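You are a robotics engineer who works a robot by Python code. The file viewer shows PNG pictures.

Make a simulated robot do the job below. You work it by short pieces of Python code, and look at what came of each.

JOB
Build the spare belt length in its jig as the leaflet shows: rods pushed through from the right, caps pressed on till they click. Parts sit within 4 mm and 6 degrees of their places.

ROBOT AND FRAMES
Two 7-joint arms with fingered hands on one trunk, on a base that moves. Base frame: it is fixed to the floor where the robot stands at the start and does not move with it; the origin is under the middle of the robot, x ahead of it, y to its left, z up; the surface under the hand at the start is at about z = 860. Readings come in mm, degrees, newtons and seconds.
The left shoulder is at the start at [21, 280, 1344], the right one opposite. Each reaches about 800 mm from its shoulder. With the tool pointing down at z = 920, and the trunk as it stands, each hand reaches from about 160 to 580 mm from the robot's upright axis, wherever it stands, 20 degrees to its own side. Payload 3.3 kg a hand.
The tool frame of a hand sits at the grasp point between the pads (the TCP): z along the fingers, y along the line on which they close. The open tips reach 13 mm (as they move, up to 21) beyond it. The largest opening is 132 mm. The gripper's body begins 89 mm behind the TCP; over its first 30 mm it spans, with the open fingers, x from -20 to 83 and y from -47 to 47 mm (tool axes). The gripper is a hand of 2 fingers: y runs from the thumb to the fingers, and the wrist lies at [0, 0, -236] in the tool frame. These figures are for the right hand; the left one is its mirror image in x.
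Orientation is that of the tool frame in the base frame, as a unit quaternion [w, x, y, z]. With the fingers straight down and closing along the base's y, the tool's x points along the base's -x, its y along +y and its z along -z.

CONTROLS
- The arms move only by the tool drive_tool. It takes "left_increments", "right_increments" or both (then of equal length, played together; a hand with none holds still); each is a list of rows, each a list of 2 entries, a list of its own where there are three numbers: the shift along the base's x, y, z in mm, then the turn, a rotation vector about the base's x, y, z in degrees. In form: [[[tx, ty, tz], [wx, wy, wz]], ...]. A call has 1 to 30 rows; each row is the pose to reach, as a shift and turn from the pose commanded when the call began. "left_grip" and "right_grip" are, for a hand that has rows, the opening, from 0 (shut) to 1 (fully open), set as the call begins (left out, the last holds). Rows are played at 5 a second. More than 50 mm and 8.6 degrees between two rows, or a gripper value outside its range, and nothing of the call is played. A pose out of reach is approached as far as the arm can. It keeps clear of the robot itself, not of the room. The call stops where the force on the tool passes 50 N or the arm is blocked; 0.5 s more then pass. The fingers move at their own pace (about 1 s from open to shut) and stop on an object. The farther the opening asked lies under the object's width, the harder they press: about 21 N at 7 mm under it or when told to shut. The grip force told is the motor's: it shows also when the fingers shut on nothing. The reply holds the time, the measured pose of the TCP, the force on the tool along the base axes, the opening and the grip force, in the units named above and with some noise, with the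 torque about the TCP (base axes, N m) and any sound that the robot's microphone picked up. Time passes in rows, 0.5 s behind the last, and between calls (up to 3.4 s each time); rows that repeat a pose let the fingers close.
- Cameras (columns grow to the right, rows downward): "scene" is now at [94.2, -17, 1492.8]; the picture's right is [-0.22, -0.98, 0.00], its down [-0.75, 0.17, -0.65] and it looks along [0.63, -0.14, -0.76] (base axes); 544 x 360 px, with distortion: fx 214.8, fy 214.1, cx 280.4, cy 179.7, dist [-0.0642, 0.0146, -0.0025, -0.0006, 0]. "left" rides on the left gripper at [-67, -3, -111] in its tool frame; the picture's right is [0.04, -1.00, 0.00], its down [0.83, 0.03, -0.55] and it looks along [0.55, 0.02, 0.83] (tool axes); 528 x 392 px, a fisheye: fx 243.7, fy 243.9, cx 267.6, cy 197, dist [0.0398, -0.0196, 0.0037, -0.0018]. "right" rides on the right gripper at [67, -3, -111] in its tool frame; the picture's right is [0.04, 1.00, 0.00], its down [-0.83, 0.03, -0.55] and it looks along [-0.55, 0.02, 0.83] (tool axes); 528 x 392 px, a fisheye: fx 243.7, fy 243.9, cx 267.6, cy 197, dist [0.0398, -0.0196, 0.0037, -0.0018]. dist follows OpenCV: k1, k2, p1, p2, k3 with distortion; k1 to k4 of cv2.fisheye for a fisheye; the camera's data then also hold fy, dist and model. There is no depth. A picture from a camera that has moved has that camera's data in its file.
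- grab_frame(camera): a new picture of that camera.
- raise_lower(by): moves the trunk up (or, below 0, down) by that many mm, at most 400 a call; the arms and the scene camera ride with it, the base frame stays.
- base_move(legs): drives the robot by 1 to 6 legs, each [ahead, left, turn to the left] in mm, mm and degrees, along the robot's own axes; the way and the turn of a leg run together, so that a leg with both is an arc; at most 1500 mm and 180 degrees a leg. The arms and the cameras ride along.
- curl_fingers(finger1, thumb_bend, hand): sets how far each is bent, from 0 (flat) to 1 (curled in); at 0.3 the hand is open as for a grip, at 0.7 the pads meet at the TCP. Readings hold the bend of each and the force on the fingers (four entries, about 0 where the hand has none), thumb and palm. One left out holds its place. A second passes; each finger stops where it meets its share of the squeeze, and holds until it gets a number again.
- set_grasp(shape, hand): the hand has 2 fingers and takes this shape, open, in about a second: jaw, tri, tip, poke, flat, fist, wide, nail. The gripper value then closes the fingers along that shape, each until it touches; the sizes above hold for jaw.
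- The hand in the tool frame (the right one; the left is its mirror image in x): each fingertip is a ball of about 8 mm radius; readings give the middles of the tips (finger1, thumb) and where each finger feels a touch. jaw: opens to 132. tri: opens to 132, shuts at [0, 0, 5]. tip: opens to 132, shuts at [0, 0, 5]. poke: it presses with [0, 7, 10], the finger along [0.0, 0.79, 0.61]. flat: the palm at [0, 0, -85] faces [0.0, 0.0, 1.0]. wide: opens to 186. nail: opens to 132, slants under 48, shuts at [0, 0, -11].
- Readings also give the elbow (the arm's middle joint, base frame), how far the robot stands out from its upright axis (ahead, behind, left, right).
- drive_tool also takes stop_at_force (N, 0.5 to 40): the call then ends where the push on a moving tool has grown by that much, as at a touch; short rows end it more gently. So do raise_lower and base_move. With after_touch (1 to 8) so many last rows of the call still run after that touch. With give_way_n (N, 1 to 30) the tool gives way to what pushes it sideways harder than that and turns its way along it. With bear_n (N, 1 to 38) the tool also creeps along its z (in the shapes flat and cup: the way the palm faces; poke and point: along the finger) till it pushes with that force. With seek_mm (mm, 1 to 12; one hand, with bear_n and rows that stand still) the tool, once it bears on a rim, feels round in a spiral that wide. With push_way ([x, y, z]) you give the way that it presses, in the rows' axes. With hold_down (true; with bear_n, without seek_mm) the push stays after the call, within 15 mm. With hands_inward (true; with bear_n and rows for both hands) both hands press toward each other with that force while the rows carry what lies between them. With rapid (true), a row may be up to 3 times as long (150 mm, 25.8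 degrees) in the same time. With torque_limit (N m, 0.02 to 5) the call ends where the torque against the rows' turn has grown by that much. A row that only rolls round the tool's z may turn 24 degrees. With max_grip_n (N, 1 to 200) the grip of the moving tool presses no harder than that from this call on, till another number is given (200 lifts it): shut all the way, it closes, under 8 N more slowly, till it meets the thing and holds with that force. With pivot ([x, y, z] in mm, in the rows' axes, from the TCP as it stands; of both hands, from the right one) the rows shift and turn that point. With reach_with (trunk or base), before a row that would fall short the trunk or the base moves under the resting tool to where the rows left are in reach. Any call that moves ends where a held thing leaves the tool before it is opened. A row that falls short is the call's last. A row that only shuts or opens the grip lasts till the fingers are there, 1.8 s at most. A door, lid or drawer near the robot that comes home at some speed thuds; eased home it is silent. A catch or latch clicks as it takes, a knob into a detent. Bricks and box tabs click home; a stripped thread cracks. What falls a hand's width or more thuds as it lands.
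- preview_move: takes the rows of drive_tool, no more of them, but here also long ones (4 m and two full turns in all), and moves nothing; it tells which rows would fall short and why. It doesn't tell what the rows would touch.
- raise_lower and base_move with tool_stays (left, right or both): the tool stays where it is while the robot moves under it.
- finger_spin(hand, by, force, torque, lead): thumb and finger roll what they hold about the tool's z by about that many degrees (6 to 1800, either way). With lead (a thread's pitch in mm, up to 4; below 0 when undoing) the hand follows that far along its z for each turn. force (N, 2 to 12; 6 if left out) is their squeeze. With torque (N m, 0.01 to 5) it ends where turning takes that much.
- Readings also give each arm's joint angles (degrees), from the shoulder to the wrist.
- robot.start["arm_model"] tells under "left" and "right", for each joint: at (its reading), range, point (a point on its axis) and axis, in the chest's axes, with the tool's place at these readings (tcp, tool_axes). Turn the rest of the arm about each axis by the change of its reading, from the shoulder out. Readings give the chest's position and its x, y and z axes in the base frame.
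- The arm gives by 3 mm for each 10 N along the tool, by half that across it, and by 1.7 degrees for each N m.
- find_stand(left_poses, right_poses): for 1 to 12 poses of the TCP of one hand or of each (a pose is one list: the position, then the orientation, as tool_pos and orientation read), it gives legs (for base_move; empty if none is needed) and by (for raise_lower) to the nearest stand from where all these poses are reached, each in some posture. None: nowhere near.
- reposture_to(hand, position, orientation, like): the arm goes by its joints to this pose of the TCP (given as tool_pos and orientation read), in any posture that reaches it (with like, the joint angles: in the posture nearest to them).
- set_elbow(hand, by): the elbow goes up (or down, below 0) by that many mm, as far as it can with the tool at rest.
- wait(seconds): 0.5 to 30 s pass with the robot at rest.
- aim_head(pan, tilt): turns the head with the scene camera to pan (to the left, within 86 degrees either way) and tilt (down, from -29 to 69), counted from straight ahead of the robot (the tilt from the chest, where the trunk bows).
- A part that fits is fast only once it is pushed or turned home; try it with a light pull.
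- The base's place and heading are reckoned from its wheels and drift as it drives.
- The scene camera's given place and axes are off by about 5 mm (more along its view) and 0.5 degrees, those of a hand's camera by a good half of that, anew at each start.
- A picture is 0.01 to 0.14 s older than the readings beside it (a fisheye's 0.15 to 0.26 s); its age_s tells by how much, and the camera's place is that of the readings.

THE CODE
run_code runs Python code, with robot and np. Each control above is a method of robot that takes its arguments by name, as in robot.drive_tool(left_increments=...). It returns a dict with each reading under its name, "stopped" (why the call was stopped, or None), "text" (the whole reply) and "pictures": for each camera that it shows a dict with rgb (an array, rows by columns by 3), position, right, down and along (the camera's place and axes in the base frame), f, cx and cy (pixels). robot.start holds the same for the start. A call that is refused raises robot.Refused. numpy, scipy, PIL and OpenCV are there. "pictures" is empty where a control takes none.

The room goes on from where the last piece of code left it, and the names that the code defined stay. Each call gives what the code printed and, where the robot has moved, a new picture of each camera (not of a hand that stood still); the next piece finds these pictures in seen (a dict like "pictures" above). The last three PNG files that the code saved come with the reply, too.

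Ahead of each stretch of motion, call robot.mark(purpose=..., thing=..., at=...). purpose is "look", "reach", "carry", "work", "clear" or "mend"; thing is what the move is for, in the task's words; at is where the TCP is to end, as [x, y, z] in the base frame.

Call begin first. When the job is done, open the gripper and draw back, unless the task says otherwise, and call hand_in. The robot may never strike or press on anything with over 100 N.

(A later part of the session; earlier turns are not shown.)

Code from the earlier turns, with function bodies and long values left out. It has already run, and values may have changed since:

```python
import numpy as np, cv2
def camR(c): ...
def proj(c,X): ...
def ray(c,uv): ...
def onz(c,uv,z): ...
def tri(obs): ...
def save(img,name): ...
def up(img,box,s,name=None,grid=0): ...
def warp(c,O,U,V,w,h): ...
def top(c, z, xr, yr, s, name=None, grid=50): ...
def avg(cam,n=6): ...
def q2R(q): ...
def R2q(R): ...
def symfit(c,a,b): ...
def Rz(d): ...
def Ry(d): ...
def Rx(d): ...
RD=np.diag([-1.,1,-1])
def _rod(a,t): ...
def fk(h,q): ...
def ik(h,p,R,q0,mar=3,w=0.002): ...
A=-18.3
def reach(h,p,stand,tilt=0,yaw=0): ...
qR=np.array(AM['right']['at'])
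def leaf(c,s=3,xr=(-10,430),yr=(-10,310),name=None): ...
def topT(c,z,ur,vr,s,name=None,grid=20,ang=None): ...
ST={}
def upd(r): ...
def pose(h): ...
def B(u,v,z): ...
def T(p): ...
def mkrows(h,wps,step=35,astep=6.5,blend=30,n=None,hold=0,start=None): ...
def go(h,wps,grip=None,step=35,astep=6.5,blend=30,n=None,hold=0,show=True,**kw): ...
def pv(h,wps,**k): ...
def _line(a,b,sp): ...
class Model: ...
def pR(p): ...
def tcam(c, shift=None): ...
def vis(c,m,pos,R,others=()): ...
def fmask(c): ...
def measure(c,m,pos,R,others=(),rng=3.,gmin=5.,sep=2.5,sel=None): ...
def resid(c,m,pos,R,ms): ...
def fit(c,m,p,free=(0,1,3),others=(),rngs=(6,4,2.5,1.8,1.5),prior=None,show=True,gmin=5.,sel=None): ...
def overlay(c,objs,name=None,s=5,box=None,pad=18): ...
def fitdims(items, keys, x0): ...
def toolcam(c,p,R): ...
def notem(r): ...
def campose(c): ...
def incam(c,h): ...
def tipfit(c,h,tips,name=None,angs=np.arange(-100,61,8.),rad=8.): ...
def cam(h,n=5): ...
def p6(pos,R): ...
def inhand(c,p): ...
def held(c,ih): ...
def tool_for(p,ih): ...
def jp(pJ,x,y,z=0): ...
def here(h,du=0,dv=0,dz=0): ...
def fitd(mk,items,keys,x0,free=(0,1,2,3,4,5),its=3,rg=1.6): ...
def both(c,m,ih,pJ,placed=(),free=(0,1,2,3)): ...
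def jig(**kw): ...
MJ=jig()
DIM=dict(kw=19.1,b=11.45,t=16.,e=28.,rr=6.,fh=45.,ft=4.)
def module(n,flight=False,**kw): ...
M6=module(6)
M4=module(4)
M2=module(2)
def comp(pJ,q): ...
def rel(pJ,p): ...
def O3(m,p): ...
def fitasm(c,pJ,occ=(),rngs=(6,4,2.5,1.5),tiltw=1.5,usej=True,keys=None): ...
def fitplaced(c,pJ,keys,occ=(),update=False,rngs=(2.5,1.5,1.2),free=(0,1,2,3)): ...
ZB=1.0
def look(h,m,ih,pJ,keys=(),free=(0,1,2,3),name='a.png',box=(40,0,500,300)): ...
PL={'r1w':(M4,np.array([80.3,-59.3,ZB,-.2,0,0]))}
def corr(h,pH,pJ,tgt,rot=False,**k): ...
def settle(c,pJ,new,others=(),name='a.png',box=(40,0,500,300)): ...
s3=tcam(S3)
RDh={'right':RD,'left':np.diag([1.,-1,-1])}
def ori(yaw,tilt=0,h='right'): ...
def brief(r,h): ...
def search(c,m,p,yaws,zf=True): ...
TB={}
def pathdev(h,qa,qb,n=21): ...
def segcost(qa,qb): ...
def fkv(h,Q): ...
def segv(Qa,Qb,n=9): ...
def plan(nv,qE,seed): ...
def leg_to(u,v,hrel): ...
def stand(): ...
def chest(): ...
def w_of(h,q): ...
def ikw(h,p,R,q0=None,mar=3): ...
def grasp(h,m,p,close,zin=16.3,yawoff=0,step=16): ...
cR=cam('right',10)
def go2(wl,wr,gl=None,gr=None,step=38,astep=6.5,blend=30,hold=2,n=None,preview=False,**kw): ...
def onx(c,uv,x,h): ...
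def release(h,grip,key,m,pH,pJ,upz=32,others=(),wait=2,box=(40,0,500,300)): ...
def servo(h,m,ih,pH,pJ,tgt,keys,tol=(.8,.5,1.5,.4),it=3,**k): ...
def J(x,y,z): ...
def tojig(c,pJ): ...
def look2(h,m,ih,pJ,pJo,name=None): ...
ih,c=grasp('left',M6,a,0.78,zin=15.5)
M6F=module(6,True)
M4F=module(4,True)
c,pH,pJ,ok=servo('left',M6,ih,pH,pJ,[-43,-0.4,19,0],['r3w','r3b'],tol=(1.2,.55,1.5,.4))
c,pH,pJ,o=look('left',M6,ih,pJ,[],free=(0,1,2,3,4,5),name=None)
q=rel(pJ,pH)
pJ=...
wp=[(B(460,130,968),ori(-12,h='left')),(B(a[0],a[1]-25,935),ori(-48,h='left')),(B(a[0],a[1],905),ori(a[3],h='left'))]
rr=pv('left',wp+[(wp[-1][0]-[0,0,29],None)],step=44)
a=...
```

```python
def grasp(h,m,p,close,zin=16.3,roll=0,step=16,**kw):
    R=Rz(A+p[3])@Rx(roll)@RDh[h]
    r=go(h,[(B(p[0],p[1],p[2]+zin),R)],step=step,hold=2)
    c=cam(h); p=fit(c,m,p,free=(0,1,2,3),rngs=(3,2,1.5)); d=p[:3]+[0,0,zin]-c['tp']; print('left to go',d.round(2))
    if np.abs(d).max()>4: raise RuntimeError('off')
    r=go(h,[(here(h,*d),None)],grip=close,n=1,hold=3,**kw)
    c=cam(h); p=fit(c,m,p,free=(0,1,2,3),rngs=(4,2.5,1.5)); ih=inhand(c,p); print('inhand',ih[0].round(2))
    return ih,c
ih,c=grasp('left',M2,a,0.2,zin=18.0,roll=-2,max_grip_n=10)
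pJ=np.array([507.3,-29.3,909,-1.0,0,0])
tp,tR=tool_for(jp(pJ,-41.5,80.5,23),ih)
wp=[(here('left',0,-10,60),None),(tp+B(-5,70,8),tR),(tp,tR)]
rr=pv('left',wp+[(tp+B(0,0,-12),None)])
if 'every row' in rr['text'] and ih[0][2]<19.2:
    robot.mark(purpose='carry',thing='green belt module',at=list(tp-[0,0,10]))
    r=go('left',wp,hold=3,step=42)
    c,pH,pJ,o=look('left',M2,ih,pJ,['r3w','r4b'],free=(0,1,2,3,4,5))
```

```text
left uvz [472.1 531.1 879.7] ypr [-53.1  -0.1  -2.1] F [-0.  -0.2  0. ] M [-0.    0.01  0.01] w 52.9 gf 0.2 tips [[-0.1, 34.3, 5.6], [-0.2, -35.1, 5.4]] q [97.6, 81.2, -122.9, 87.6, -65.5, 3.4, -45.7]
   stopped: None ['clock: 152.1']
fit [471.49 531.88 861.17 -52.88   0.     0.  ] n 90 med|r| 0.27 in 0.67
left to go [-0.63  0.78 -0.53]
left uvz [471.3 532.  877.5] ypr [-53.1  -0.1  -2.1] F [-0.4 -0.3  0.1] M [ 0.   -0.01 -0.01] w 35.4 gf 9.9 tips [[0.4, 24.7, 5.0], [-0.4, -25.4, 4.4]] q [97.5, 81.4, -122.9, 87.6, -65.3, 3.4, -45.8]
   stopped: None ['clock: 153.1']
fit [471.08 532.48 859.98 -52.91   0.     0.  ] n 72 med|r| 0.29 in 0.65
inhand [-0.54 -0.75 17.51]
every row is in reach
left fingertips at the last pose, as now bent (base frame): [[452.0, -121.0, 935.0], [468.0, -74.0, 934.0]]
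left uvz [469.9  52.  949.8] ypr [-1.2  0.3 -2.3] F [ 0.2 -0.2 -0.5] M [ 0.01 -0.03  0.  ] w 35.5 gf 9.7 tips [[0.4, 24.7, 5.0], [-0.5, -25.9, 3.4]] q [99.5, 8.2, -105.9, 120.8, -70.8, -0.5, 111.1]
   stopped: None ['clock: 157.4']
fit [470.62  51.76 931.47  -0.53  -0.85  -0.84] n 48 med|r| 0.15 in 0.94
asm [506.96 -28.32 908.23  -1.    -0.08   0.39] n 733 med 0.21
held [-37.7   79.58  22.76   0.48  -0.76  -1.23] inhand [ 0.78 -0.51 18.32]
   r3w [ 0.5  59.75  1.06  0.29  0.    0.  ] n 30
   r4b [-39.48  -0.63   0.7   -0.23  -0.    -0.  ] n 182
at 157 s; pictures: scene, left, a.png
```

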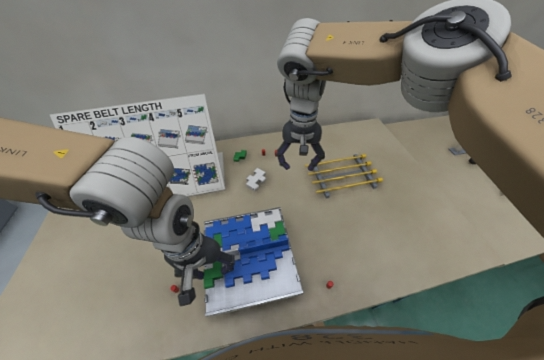

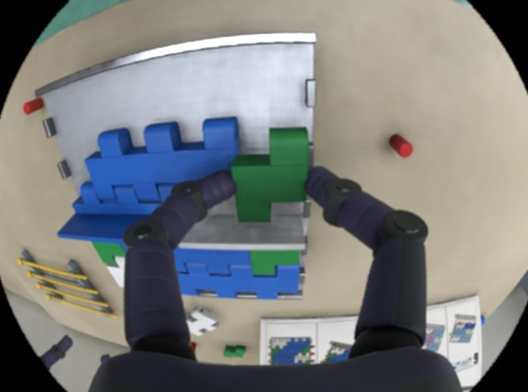

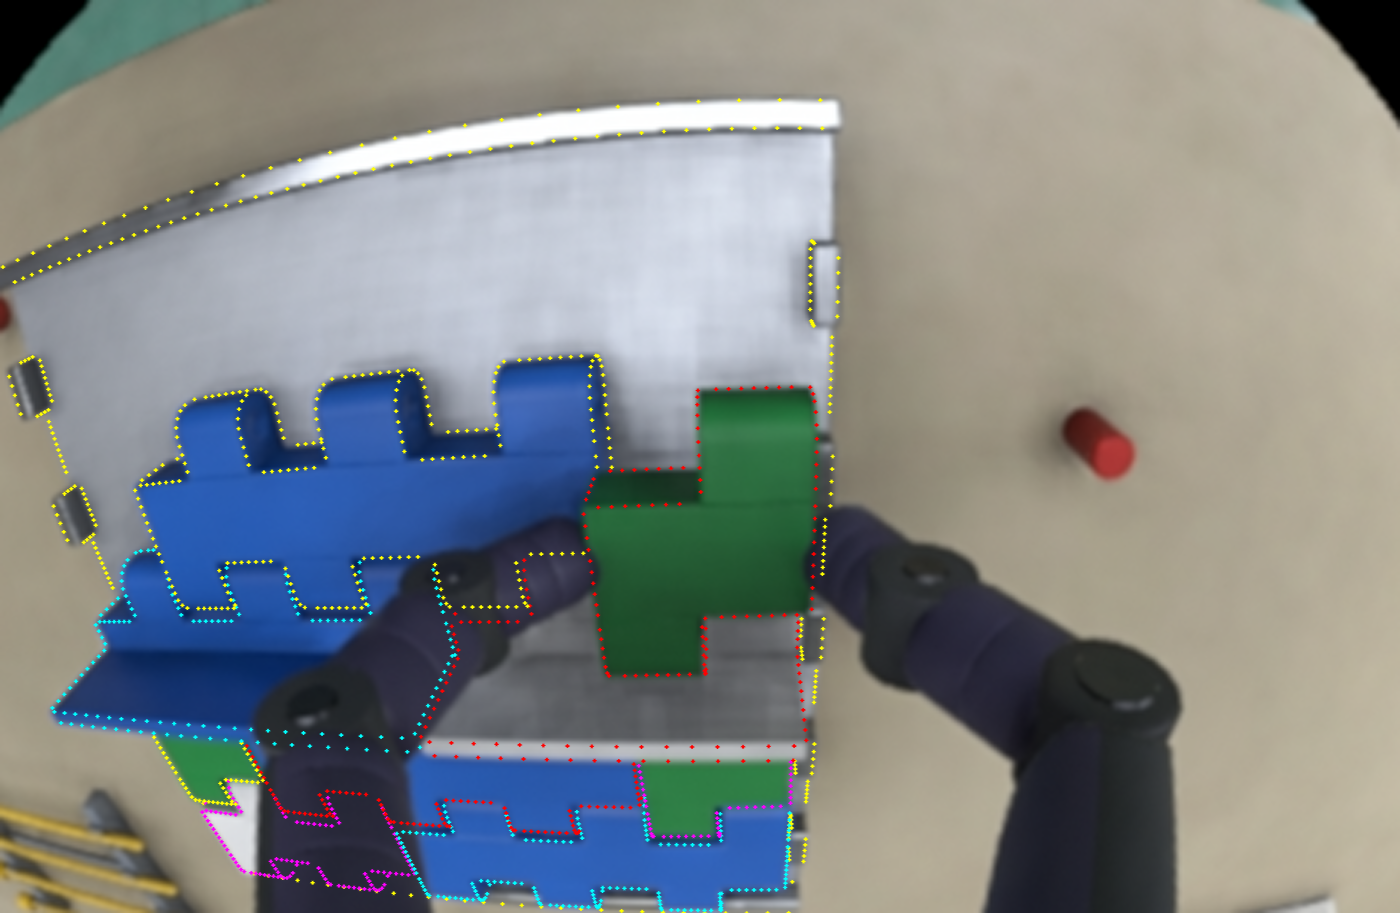

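```python
c,pH,pJ,ok=servo('left',M2,ih,pH,pJ,[-40.4,79.7,19,0],['r3w','r4b'],tol=(.9,.6,1.5,.6))
if ok: c,pH,pJ,ok=servo('left',M2,ih,pH,pJ,[-40.4,79.7,12.6,0],['r3w','r4b'],tol=(.9,.6,1.5,.6),it=1)
```

```text
cmd [-2.69  0.19 -3.76] dyaw 0
left uvz [465.9  53.8 946.7] ypr [-1.2  0.3 -2.3] F [-0.2  0.1 -0.5] M [-0.01 -0.    0.  ] w 35.5 gf 9.8 tips [[0.4, 24.7, 5.0], [-0.5, -25.9, 3.4]] q [99.0, 8.1, -106.2, 121.2, -70.8, -1.3, 111.5]
   stopped: None ['clock: 158.3']
fit [466.6   53.2  928.35  -0.97  -1.17  -1.67] n 80 med|r| 0.16 in 0.89
asm [506.5  -27.86 908.76  -0.96  -0.18   0.31] n 737 med 0.19
held [-41.19  80.49  19.27  -0.01  -0.99  -1.98] inhand [ 0.84 -0.14 18.36]
   r3w [-0.36 59.37  1.04  0.22  0.    0.  ] n 27
   r4b [-39.57  -0.61   0.86  -0.35  -0.    -0.  ] n 172
cmd [ 0.78 -0.8  -0.28] dyaw 0
left uvz [466.4  51.  945.9] ypr [-1.2  0.3 -2.3] F [ 0.  -0.  -0.4] M [-0.01  0.01 -0.01] w 35.5 gf 10.1 tips [[0.4, 24.7, 5.0], [-0.5, -25.9, 3.4]] q [98.9, 8.0, -106.2, 121.0, -70.7, -1.3, 111.4]
   stopped: None ['clock: 159.2']
fit [467.07  50.48 927.51  -0.82  -0.99  -1.78] n 61 med|r| 0.12 in 0.92
asm [506.51 -29.92 908.46  -0.91  -0.21   0.28] n 730 med 0.19
held [-40.64  79.86  18.81   0.09  -0.79  -2.06] inhand [ 0.81 -0.21 18.39]
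   r3w [-0.24 59.67  1.01  0.11  0.    0.  ] n 23
   r4b [-39.57  -0.57   0.89  -0.26  -0.    -0.  ] n 172
cmd [ 0.26 -0.14 -6.21] dyaw 0
left uvz [465.4  52.7 939.2] ypr [-1.2  0.3 -2.3] F [ 0.6  0.  -0.3] M [-0.02  0.03  0.01] w 35.5 gf 9.8 tips [[0.4, 24.7, 5.0], [-0.5, -25.9, 3.4]] q [98.0, 7.8, -106.8, 120.5, -70.5, -2.3, 111.0]
   stopped: None ['clock: 160.3']
fit [466.1   52.16 920.68  -0.88  -0.9   -1.64] n 64 med|r| 0.1 in 0.88
asm [505.9  -28.92 907.56  -0.94  -0.15   0.29] n 727 med 0.19
held [-41.08  80.48  12.83   0.06  -0.74  -1.93] inhand [ 0.82 -0.21 18.53]
   r3w [-0.14 59.97  1.24  0.67  0.    0.  ] n 36
   r4b [-39.53  -0.59   0.84  -0.2   -0.    -0.  ] n 173
at 160 s; pictures: scene, left
```

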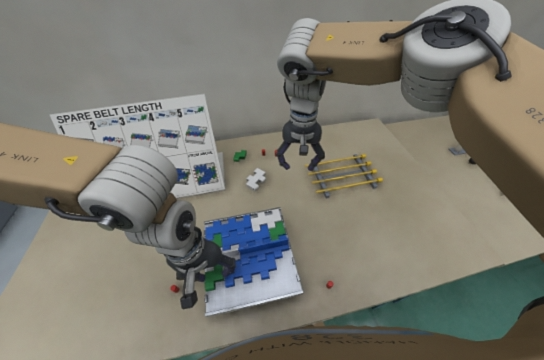

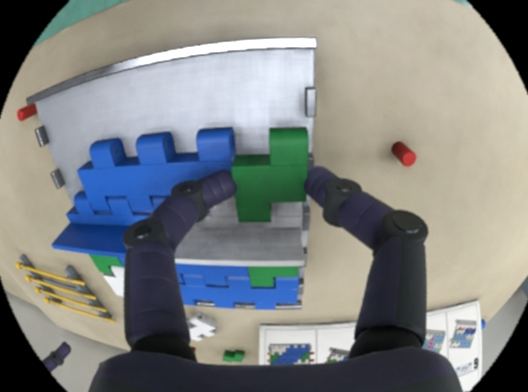

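```python
r=go('left',[(here('left',0.5,-0.9,-0.5),None)],n=1,hold=3)
c,pH,pJ,o=look('left',M2,ih,pJ,['r4b'],free=(0,1,2,3,4,5),name=None)
q=rel(pJ,pH); F=T(r['left_mean force'])
if 78.6<q[1]<80.1 and F[2]<0.3:
    c,pJ=release('left',0.36,'r4gl',M2,pH,pJ,box=(60,30,400,270))
    oth=[O3(MJ,pJ)]+[O3(PL[j][0],comp(pJ,PL[j][1])) for j in PL if j!='r4gl']
    p=fit(c,M2,comp(pJ,PL['r4gl'][1]),free=(0,1,2,3,4,5),others=oth,rngs=(4,3,2,1.5,1.2)); print(rel(pJ,p).round(2))
```

```text
left uvz [465.4  52.6 939.2] ypr [-1.2  0.3 -2.3] F [-0.1  0.  -0.1] M [-0.    0.04 -0.01] w 35.5 gf 10.0 tips [[0.4, 24.7, 5.0], [-0.5, -25.9, 3.4]] q [98.0, 7.8, -106.8, 120.5, -70.5, -2.3, 111.0]
   stopped: None ['clock: 161.2']
fit [466.13  52.04 920.81  -1.    -1.11  -1.67] n 80 med|r| 0.16 in 0.89
asm [505.86 -28.24 907.78  -0.92  -0.19   0.27] n 729 med 0.19
held [-40.96  79.69  12.8   -0.07  -0.91  -1.94] inhand [ 0.82 -0.18 18.39]
   r4b [-39.57  -0.53   0.91  -0.24  -0.    -0.  ] n 173
left uvz [466.7  51.  970.5] ypr [-1.2  0.3 -2.3] F [-0.1 -0.3 -0.1] M [ 0.   -0.01 -0.01] w 47.8 gf 0.1 tips [[0.0, 31.7, 4.9], [-0.1, -32.4, 5.3]] q [105.3, 7.7, -107.5, 123.0, -67.1, 3.3, 113.6]
   stopped: None ['clock: 163.4']
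asm [506.94 -29.56 907.89  -0.9   -0.19   0.27] n 773 med 0.21
   r4gl [-39.51  80.33   0.82  -0.67  -0.    -0.  ] n 74
fit [469.09  51.23 908.28  -1.75  -1.5   -0.11] n 70 med|r| 0.13 in 0.9
[-39.11  80.19   0.15  -0.84  -1.31  -0.38]
at 163 s; pictures: scene, left, a.png
```

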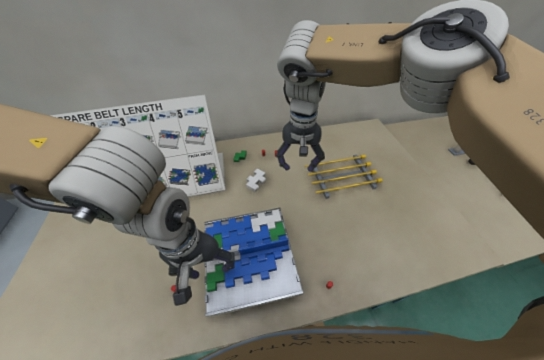

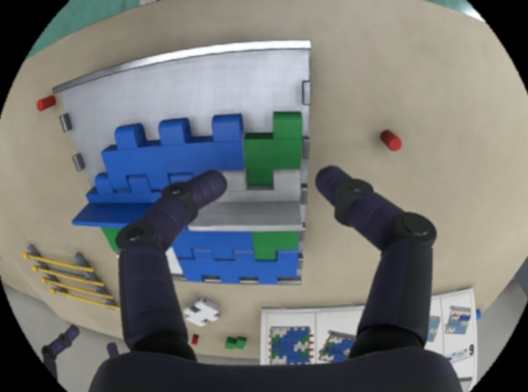

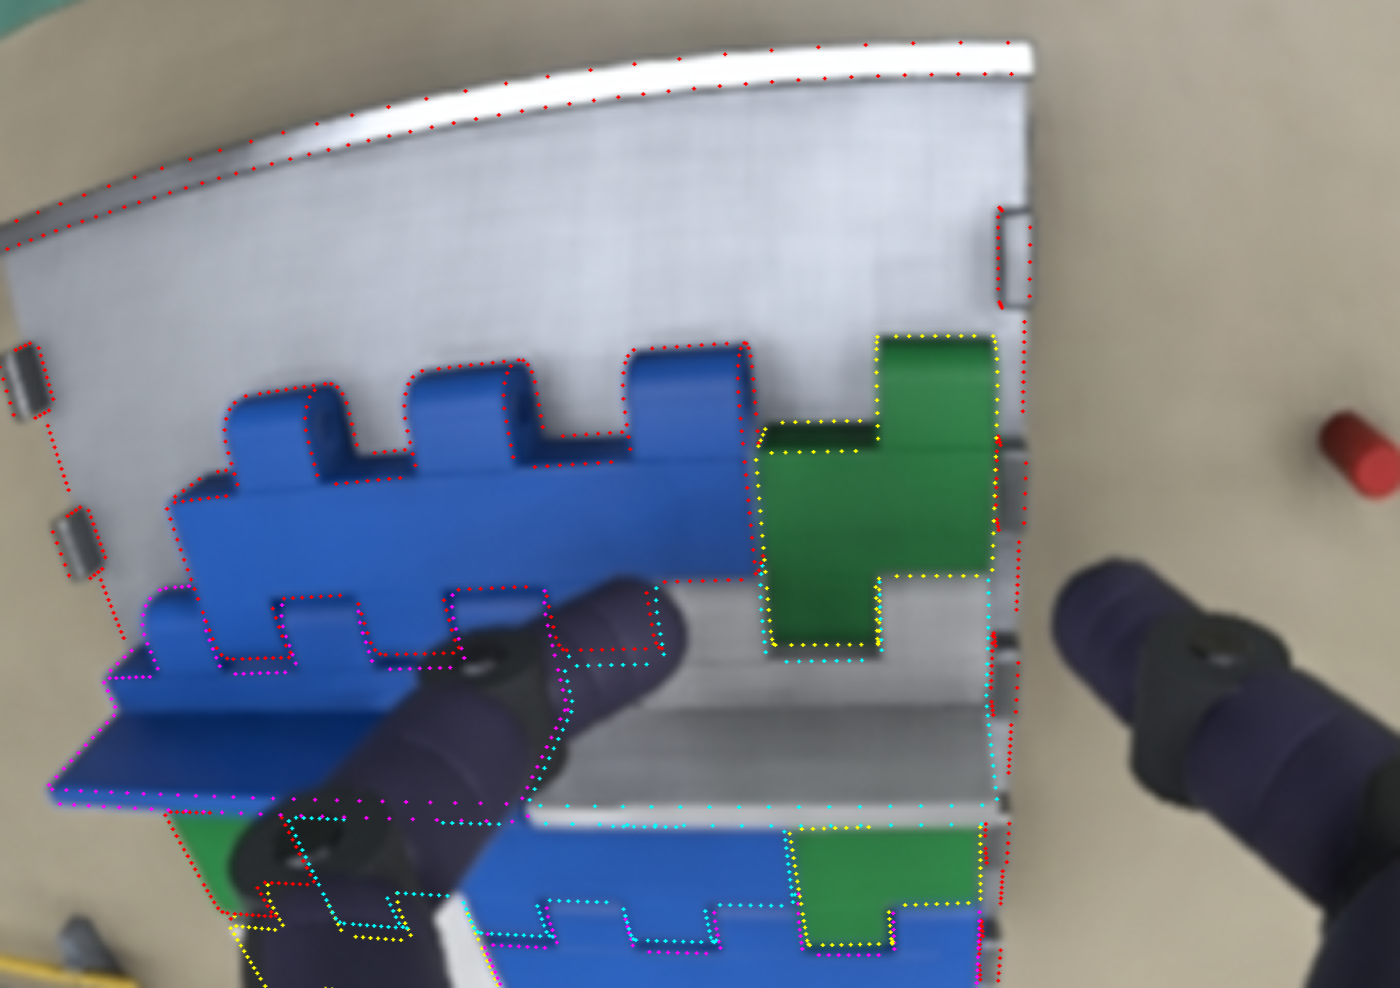

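```python
cr=cam('right',8); s6=tcam(avg('scene',8))
up(cr['rgb'],(290,120,528,340),5,'a.png',10)
up(s6['rgb'],(190,85,290,205),8,'b.png',10)
up(cR['rgb'],(330,60,528,300),4.3,'c.png',10);
```

```text
at 163 s; pictures: a.png, b.png, c.png
```

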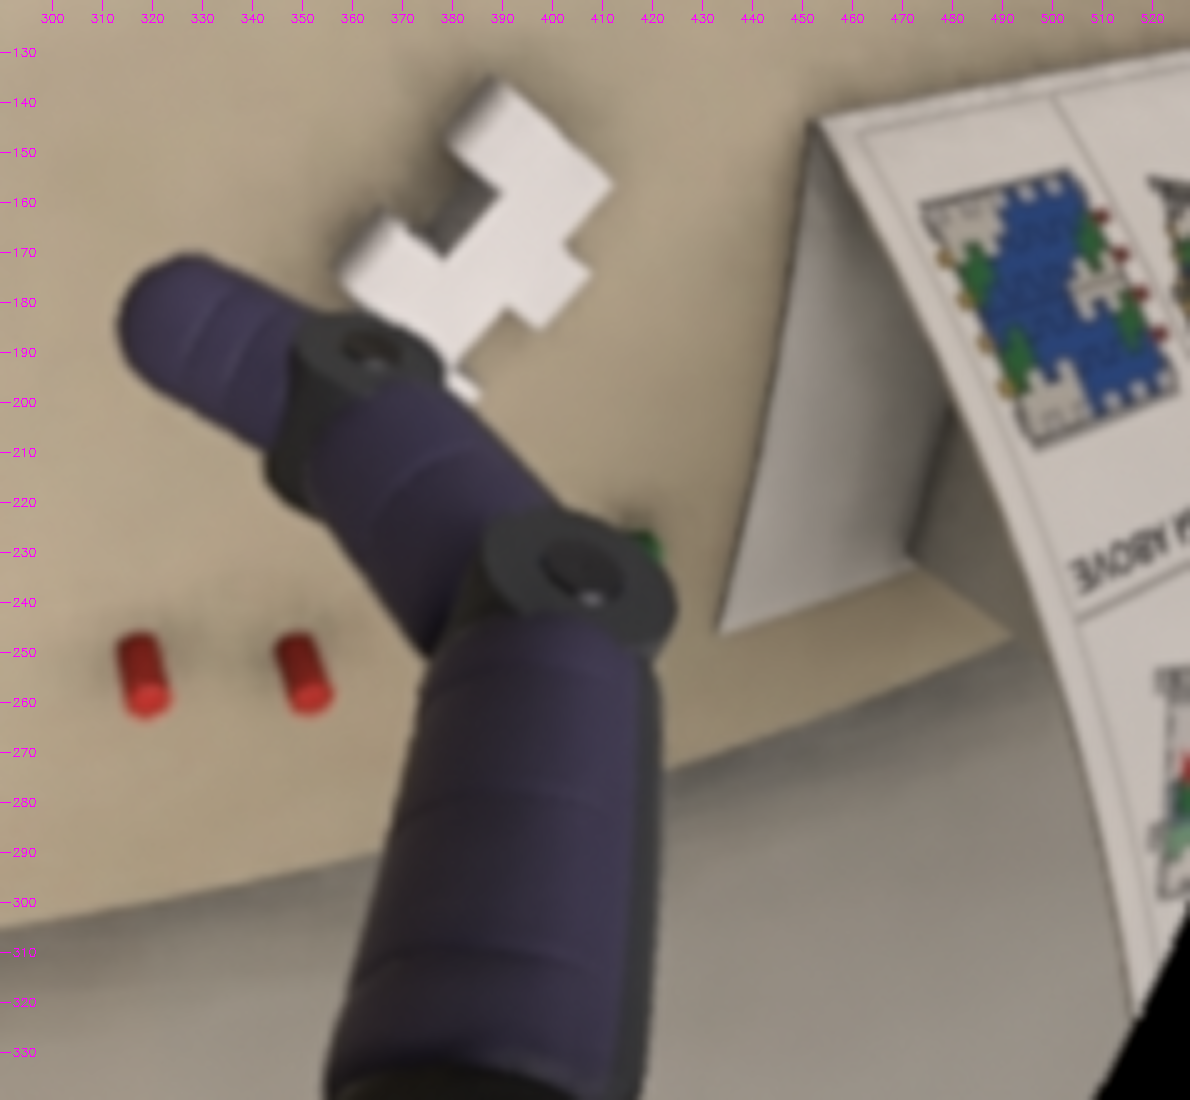

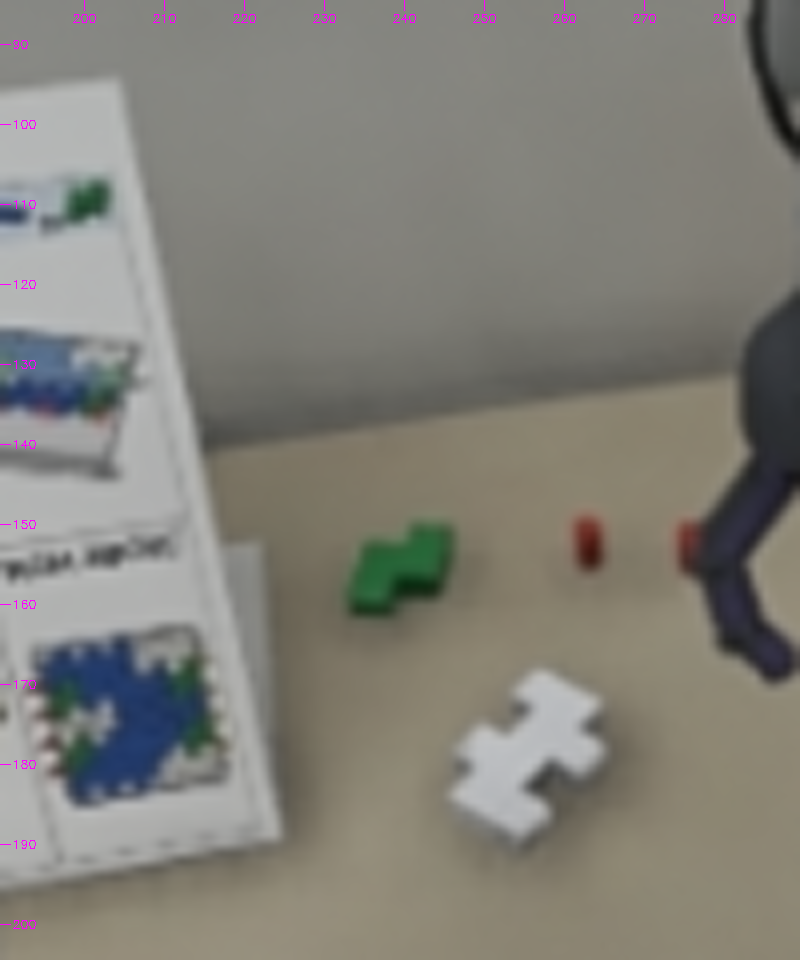

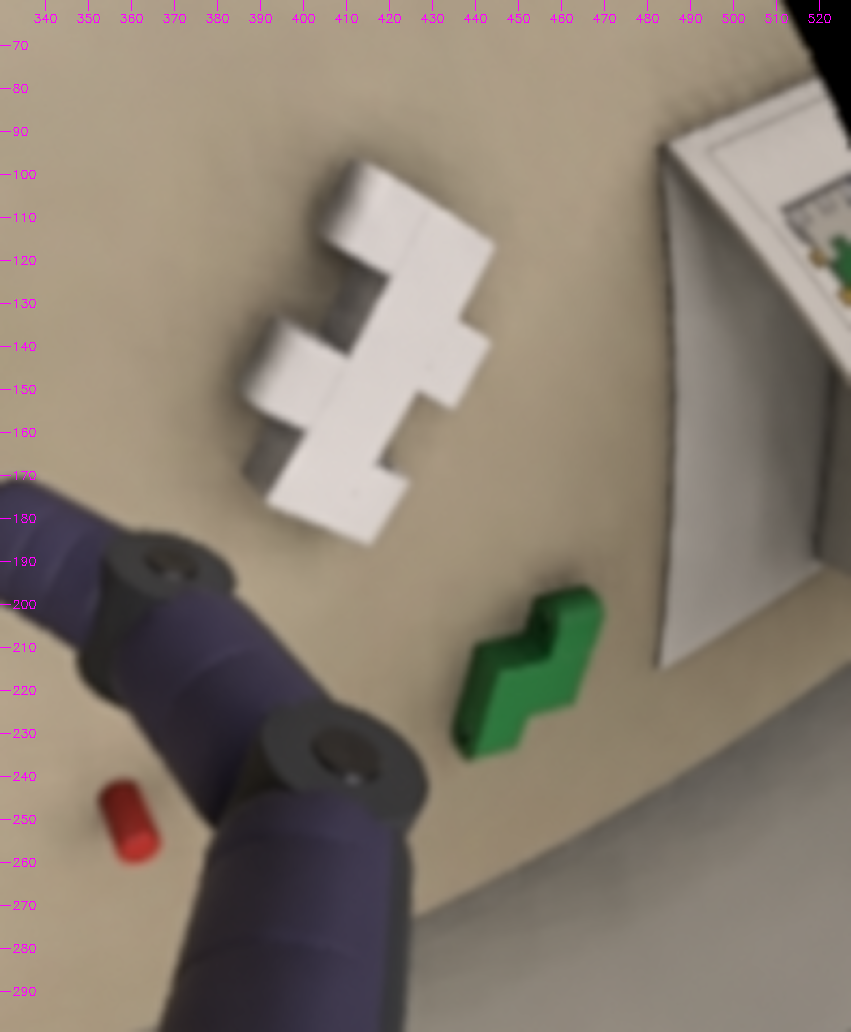

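```python
print('foot',onz(cr,[(452,144),(433.5,246),(471,232)],861).round(1))
print('leaf edge', [onz(cr,[(517,323)],z).round() for z in (1000,1050)])
print('table far edge',onz(cr,[(300,304),(430,272),(490,247)],860).round())
TB['g4']=fit(cR,M2,TB['g4'],free=(0,1,3)); TB['w2']=fit(cr,M4,TB['w2'],free=(0,1,3))
print('caps',onz(cr,[(318.5,259),(351.5,258.5)],884).round(1), onz(cr,[(317,248.5),(348.5,248.5)],860).round(1))
X,e=tri([(s6,(204.5,94.3)),(s3,proj(s3,[917,5,1120]))]);print(X,e)
g=TB['g4']
def ikstand(h,p,R,u0,v0,hr,q0=None,dz=0):
    cp,cR=chest(); x,y,hd=ST['robot x, y, heading']; off=Rz(-hd)@(cp-[x,y,0]); cR0=Rz(-hd)@cR
    Rn=Rz(A+hr); cpn=B(u0,v0,dz)+Rn@off; cRn=Rn@cR0
    return ik(h,cRn.T@(p-cpn),cRn.T@R,np.array(ST[h+'_joint angles'] if q0 is None else q0,float))
Rg=Rz(A+g[3])@Rx(6)@RD
print(T(B(g[0],g[1],877)-236*Rg[:,2]).round())
for st in [(185,-40,45),(185,-40,55),(185,-20,50),(185,0,50),(185,-40,62)]:
    q,e=ikstand('right',B(g[0],g[1],877),Rg,*st); q2,e2=ikstand('right',pose('right')[0],pose('right')[1],*st)
    print(st,q.round(),round(e,1),'| stay',q2.round(),round(e2,1))
```

```text
foot [[765.9  17.3 861. ]
 [956.1  15.1 861. ]
 [953.4 100.8 861. ]]
leaf edge [array([1245.,  311., 1000.]), array([ 961.,   83., 1050.])]
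table far edge [[1035. -240.  860.]
 [1038.   26.  860.]
 [1031.  186.  860.]]
fit [913.19 -51.58 860.   -17.54   0.     0.  ] n 117 med|r| 0.24 in 0.88
fit [780.36 -91.35 860.    42.72   0.     0.  ] n 103 med|r| 0.22 in 0.83
caps [[ 885.7 -189.2  884. ]
 [ 900.7 -142.3  884. ]] [[ 889.6 -188.2  860. ]
 [ 905.2 -141.   860. ]]
[ 882.13599956   13.62636788 1136.35837918] [array([ 0.1, -0.2]), array([-0.2,  0.2])]
[ 906.  -75. 1112.]
(185, -40, 45) [  80.   28. -144.   16.  -42.   51.   82.] 6.1 | stay [ 138.   76. -144.  123.  -81.    6.  105.] 26.6
(185, -40, 55) [  85.   53. -122.   40.  -56.   27.   69.] 0.0 | stay [ 128.   78. -144.  126.  -81.   -1.  117.] 91.6
(185, -20, 50) [  82.   42. -128.   26.  -55.   37.   67.] 0.0 | stay [ 131.   78. -144.  121.  -81.    2.  107.] 74.9
(185, 0, 50) [  84.   47. -126.   32.  -55.   34.   66.] 0.0 | stay [ 129.   80. -144.  118.  -81.    1.  102.] 88.2
(185, -40, 62) [  90.   70. -124.   55.  -54.   20.   72.] 0.0 | stay [ 117.   82. -144.  135.  -81.  -14.  131.] 127.3
at 163 s; pictures: none, as the robot has not moved
```

```python
for pp in ([688,-125,1000],[680,-110,1000],[670,-100,1000]):
    for st in [(185,-40,52)]:
        q,e=ikstand('right',B(*pp),ori(-17.5),*st); print(pp,st,q.round(),round(e,1))
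q,e=ikstand('right',B(g[0],g[1],877),Rg,185,-40,52); print(q.round(),e)
wl=[(B(480,130,995),None),(B(500,260,1000),ori(0,h='left'))]; wr=[(B(680,-110,1000),ori(-17.5))]
robot.mark(purpose='reach',thing='green belt module',at=list(B(g[0],g[1],878)))
if go2(wl,wr,preview=True):
    r=go2(wl,wr,gr=0.4,hold=0)
    lg=leg_to(185,-40,52); print(lg)
    r=upd(robot.base_move(legs=[lg],tool_stays='right')); brief(r,'both'); print(stand())
```

```text
[688, -125, 1000] (185, -40, 52) [ 141.   76. -144.  128.  -81.    6.  117.] 11.3
[680, -110, 1000] (185, -40, 52) [ 142.   76. -143.  131.  -81.    6.  120.] 0.0
[670, -100, 1000] (185, -40, 52) [ 135.   75. -136.  133.  -81.    6.  124.] 0.0
[  83.   44. -126.   29.  -56.   34.   68.] 0.0004670313096289612
right hand would fall short: row 4, 5, 6, 7, 8, 9 (row 4: the arm would meet the robot's body; short by 7.0 mm and 0.0 degrees; the last pose is in reach with the trunk moved by -100.0 mm; with reach_with the robot looks for a place from which the rows are in reach)
left fingertips at the last pose, as now bent (base frame): [[546.0, 59.0, 996.0], [566.0, 120.0, 996.0]]
right fingertips at the last pose, as now bent (base frame): [[630.0, -291.0, 995.0], [592.0, -344.0, 995.0]]
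at 163 s; pictures: scene
```

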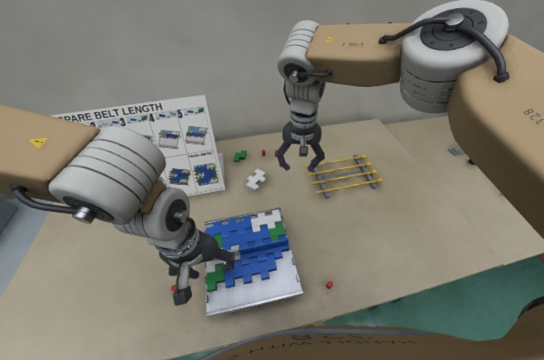

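```python
print('edge',onz(s6,[(200,343),(300,321),(400,299)],860).round())
for st in [(197,-90,50),(197,-100,52),(197,-80,48),(197,-120,54),(197,-60,46)]:
    q,e=ikstand('right',B(g[0],g[1],877),Rg,*st); q2,e2=ikstand('right',pose('right')[0],pose('right')[1],*st)
    print(st,q.round(),round(e,1),'| stay',q2.round(),round(e2,1))
up(s6['rgb'],(100,260,544,360),3,'a.png',20);
```

```text
edge [[ 346.  107.  860.]
 [ 338. -117.  860.]
 [ 320. -365.  860.]]
(197, -90, 50) [  83.   32. -139.   24.  -47.   44.   82.] 0.0 | stay [ 140.   75. -144.  131.  -81.    5.  119.] 22.3
(197, -100, 52) [  83.   34. -133.   25.  -52.   40.   78.] 0.0 | stay [ 139.   75. -144.  133.  -81.    5.  122.] 27.6
(197, -80, 48) [  82.   29. -144.   21.  -43.   48.   86.] 0.0 | stay [ 140.   75. -144.  130.  -81.    6.  116.] 16.9
(197, -120, 54) [  83.   35. -132.   25.  -52.   39.   79.] 0.0 | stay [ 140.   75. -144.  134.  -81.    5.  126.] 24.9
(197, -60, 46) [  81.   27. -144.   17.  -44.   51.   83.] 0.7 | stay [ 140.   75. -144.  129.  -81.    6.  112.] 19.1
at 163 s; pictures: a.png
```

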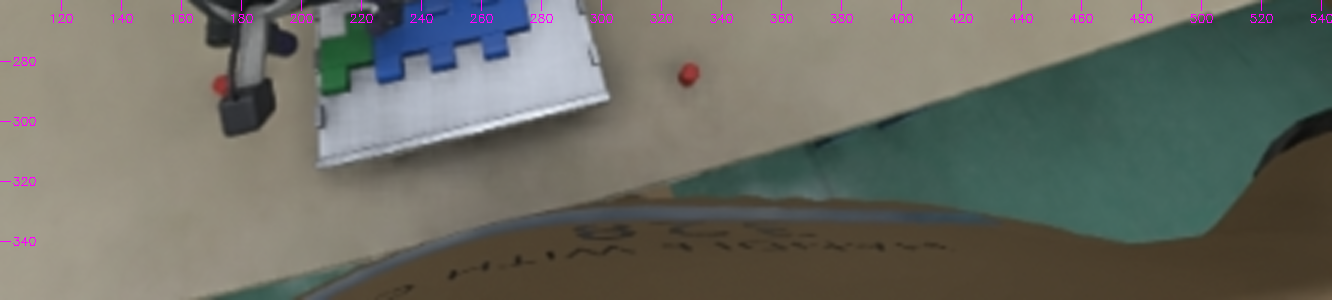

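```python
for pp in ([705,-190,935],[700,-170,940],[710,-200,945]):
    for st in [(192,-70,50),(192,-50,51)]:
        q,e=ikstand('right',B(g[0],g[1],877),Rg,*st); q2,e2=ikstand('right',B(*pp),ori(-17.5),*st)
        print(pp,st,q.round(),round(e,1),'| stay',q2.round(),round(e2,1))
    go2(wl,[(B(*pp),ori(-17.5))],preview=True)
```

```text
[705, -190, 935] (192, -70, 50) [  83.   35. -137.   24.  -49.   43.   78.] 0.0 | stay [ 108.   86. -119.  122.  -79.   -5.  103.] 0.0
[705, -190, 935] (192, -50, 51) [  83.   41. -124.   27.  -57.   33.   67.] 0.0 | stay [  91.   93. -101.  123.  -81.   -6.   99.] 0.0
every row is in reach
left fingertips at the last pose, as now bent (base frame): [[546.0, 59.0, 996.0], [566.0, 120.0, 996.0]]
right fingertips at the last pose, as now bent (base frame): [[629.0, -375.0, 930.0], [590.0, -428.0, 930.0]]
[700, -170, 940] (192, -70, 50) [  83.   35. -137.   24.  -49.   43.   78.] 0.0 | stay [ 109.   82. -121.  123.  -78.   -4.  108.] 0.0
[700, -170, 940] (192, -50, 51) [  83.   41. -124.   27.  -57.   33.   67.] 0.0 | stay [ 123.   88. -133.  125.  -81.   -5.  104.] 0.0
every row is in reach
left fingertips at the last pose, as now bent (base frame): [[546.0, 59.0, 996.0], [566.0, 120.0, 996.0]]
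right fingertips at the last pose, as now bent (base frame): [[630.0, -354.0, 935.0], [592.0, -407.0, 935.0]]
[710, -200, 945] (192, -70, 50) [  83.   35. -137.   24.  -49.   43.   78.] 0.0 | stay [ 135.   88. -144.  122.  -81.   -4.  101.] 0.5
[710, -200, 945] (192, -50, 51) [  83.   41. -124.   27.  -57.   33.   67.] 0.0 | stay [ 132.   88. -144.  120.  -81.   -5.   99.] 19.6
every row is in reach
left fingertips at the last pose, as now bent (base frame): [[546.0, 59.0, 996.0], [566.0, 120.0, 996.0]]
right fingertips at the last pose, as now bent (base frame): [[630.0, -386.0, 940.0], [592.0, -439.0, 940.0]]
at 163 s; pictures: scene
```

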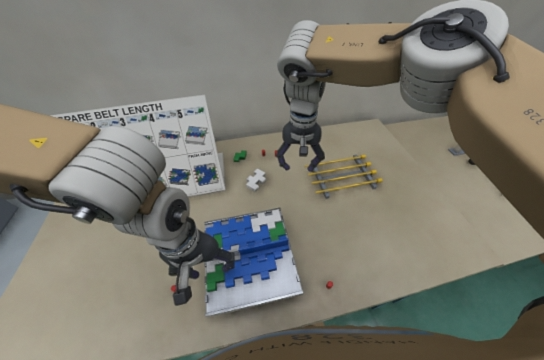

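```python
r=go2(wl,[(B(700,-175,935),ori(-17.5))],gr=0.4,hold=0)
lg=leg_to(190,-65,51); print(lg)
r=upd(robot.base_move(legs=[lg],tool_stays='right')); brief(r,'both'); print(stand())
wp=[(B(850,-90,935),Rg),(B(g[0],g[1]-3,912),Rg),(B(g[0],g[1],878),Rg)]
pv('right',wp);
```

```text
left uvz [ 497.9  259.7 1002.5] ypr [-0.2  0.   0. ] F [-1.  -0.4  1.2] M [ 0.    0.   -0.02] w 47.8 gf 0.1 tips [[0.0, 31.7, 4.9], [-0.1, -32.4, 5.3]] q [119.6, 47.9, -120.7, 132.2, -71.2, 8.4, 81.4]
right uvz [ 699.8 -173.8  934.9] ypr [-17.8  -0.1   0. ] F [-0.1  0.6 -0.1] M [-0.02  0.05 -0.02] w 52.4 gf 0.1 tips [[0.5, 33.9, 4.5], [0.2, -35.3, 4.6]] q [94.2, -10.6, -128.7, 34.9, -67.7, 33.5, 67.9]
   stopped: None ['clock: 166.0']
[-17.057001607685688, -20.078420641832853, 52.1]
left uvz [ 142.9  359.4 1002.3] ypr [51.5  0.  -0.1] F [ 0.6 -0.9  0.4] M [-0.02  0.   -0.01] w 47.8 gf 0.0 tips [[0.0, 31.7, 4.9], [-0.1, -32.4, 5.3]] q [119.6, 47.8, -120.6, 131.6, -71.2, 8.7, 80.9]
right uvz [ 697.4 -178.5  934.7] ypr [-18.   0.   0.] F [ 0.4 -0.8  0.2] M [0.02 0.01 0.01] w 52.4 gf 0.1 tips [[0.5, 33.9, 4.5], [0.2, -35.3, 4.6]] q [99.5, 87.2, -108.9, 125.2, -81.5, -5.4, 106.3]
   stopped: None ['clock: 173.7']
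[188.1 -68.4  50.9]
every row is in reach
right fingertips at the last pose, as now bent (base frame): [[872.0, -304.0, 877.0], [831.0, -360.0, 870.0]]
at 174 s; pictures: scene, right, left
```

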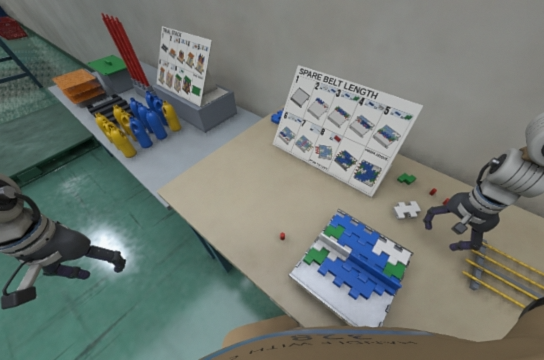

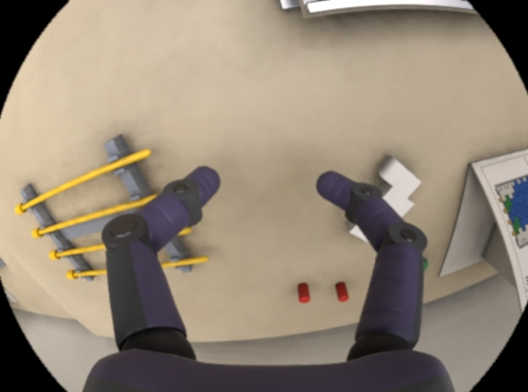

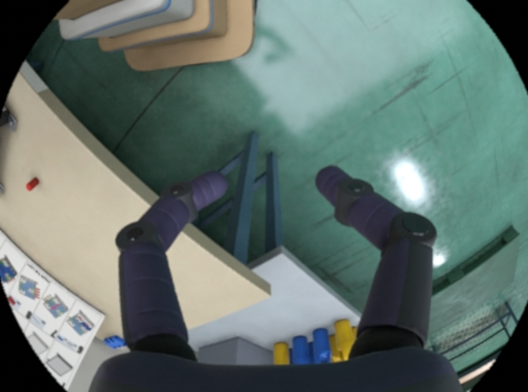

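```python
r=go('right',[(B(850,-95,938),Rg),(B(g[0]-3,g[1]-6,913),Rg)],hold=3)
cr=cam('right'); g=fit(cr,M2,g,free=(0,1,2,3),rngs=(9,6,4,2.5,1.5)); overlay(cr,[(M2,g)],'a.png',pad=60,s=3);
```

```text
right uvz [909.1 -54.4 914.7] ypr [-17.6   0.    6. ] F [ 0.1 -0.  -0.1] M [-0.03 -0.02  0.  ] w 52.5 gf 0.0 tips [[0.5, 33.9, 4.5], [0.2, -35.3, 4.6]] q [89.9, 44.1, -118.2, 34.9, -66.1, 25.5, 65.4]
   stopped: None ['clock: 176.9']
fit [910.9  -50.34 862.92 -18.33   0.     0.  ] n 119 med|r| 0.14 in 0.94
at 177 s; pictures: scene, right, a.png
```

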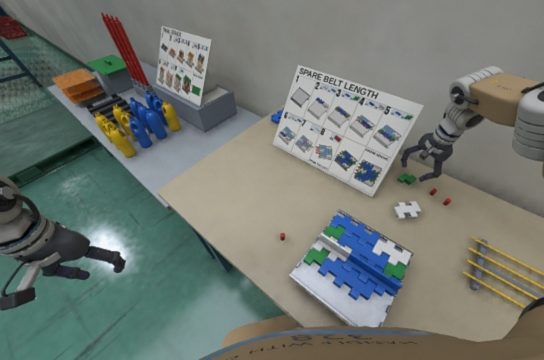

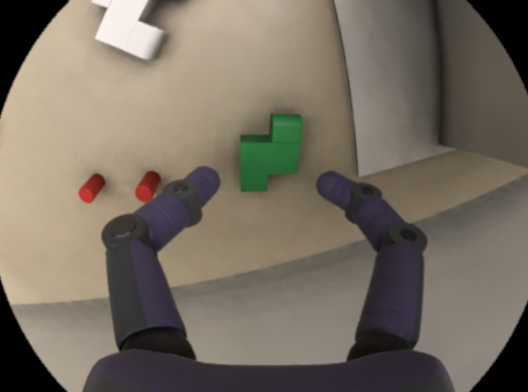

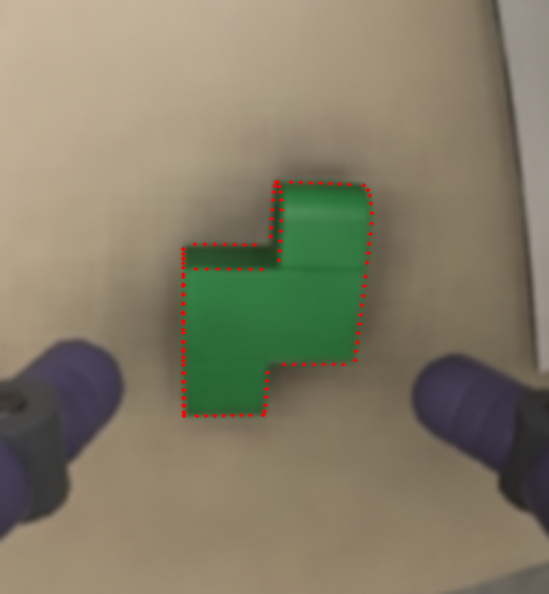

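```python
ih,c=grasp('right',M2,g,0.2,zin=16.6,roll=3,max_grip_n=10)
R_=pose('right')[1]
wp=[(here('right',-5,-8,50),None),(B(800,-120,950),None),(B(660,-150,975),Rz(10)@R_)]
pv('right',wp)
q,e=ikstand('right',wp[-1][0],wp[-1][1],195,-40,-1,q0=qR); print(q.round(),e)
```

```text
right uvz [912.1 -51.5 878.6] ypr [-18.1   0.2   2.9] F [-0.2  0.4 -0.2] M [ 0.02  0.01 -0.02] w 52.5 gf 0.1 tips [[0.5, 33.9, 4.5], [0.2, -35.3, 4.6]] q [82.9, 33.1, -137.0, 19.9, -55.2, 44.6, 73.9]
   stopped: None ['clock: 178.2']
fit [913.69 -52.04 859.83 -18.26   0.     0.  ] n 87 med|r| 0.19 in 0.82
left to go [ 1.58 -0.53 -2.17]
right uvz [912.9 -52.3 876.3] ypr [-18.2   0.1   3. ] F [-0.2  0.2  1. ] M [-0.02  0.03  0.01] w 35.7 gf 10.0 tips [[-0.1, 24.9, 4.7], [-0.1, -24.8, 4.5]] q [82.3, 32.7, -139.5, 19.3, -52.7, 46.7, 76.1]
   stopped: None ['clock: 179.2']
fit [913.08 -51.93 860.47 -18.14   0.     0.  ] n 75 med|r| 0.26 in 0.81
inhand [-0.1  -0.41 15.83]
every row is in reach
right fingertips at the last pose, as now bent (base frame): [[592.0, -325.0, 971.0], [569.0, -370.0, 969.0]]
[ 105.   -1. -123.   66.  -62.   27.   77.] 0.0010341297879731023
at 179 s; pictures: scene, right
```

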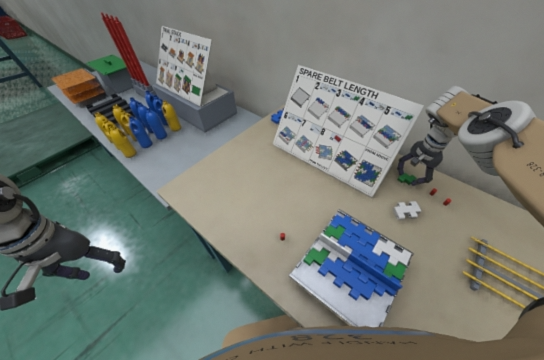

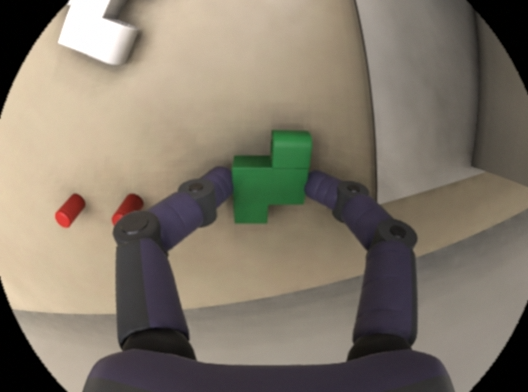

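```python
robot.mark(purpose='carry',thing='green belt module',at=list(B(466,-110,937)))
r=go('right',wp,step=42)
lg=leg_to(195,-38,-0.8); print(lg)
r=upd(robot.base_move(legs=[lg],tool_stays='right')); brief(r,'both'); print(stand())
r=upd(robot.wait(seconds=0.5))
cl=cam('left'); pJl=fitasm(cl,[507,-29,909,-1,0,0],rngs=(9,6,4,2.5,1.5))
s7=tcam(avg('scene',6)); pJs=fitasm(s7,[501,-28.3,906.6,-.65,0,0],tiltw=10)
overlay(s7,[(MJ,pJs)]+[(PL[k][0],comp(pJs,PL[k][1])) for k in PL],'a.png',s=8);
```

```text
right uvz [ 660.2 -147.9  976.2] ypr [-8.3 -0.   3.3] F [-0.9 -0.6  0.3] M [ 0.02  0.02 -0.02] w 34.3 gf 10.0 tips [[-0.1, 24.9, 4.7], [0.5, -25.4, 4.9]] q [124.6, 84.3, -124.9, 138.8, -83.9, -0.2, 112.6]
   stopped: None ['clock: 181.5']
[19.79688932665037, 25.47053524592009, -51.7]
left uvz [ 497.9  267.8 1002.3] ypr [0.4 0.  0. ] F [-0.4 -0.1  0. ] M [-0.    0.01  0.01] w 47.8 gf 0.1 tips [[0.0, 31.7, 4.9], [-0.1, -32.4, 5.3]] q [120.1, 47.9, -120.6, 132.2, -71.3, 9.0, 81.3]
right uvz [ 659.2 -144.9  975.8] ypr [-8.1 -0.2  3. ] F [ 1.   0.2 -0.2] M [0.03 0.01 0.  ] w 34.3 gf 9.2 tips [[-0.1, 24.9, 4.7], [0.5, -25.4, 4.9]] q [106.1, 0.6, -121.8, 68.5, -62.2, 26.0, 77.9]
   stopped: None ['clock: 189.2']
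[195.8 -37.3  -0.6]
asm [507.59 -29.65 907.65  -0.96  -0.2    0.26] n 812 med 0.21
asm [500.5  -28.53 907.62  -0.8   -0.01  -0.  ] n 800 med 0.18
at 190 s; pictures: scene, right, left, a.png
```

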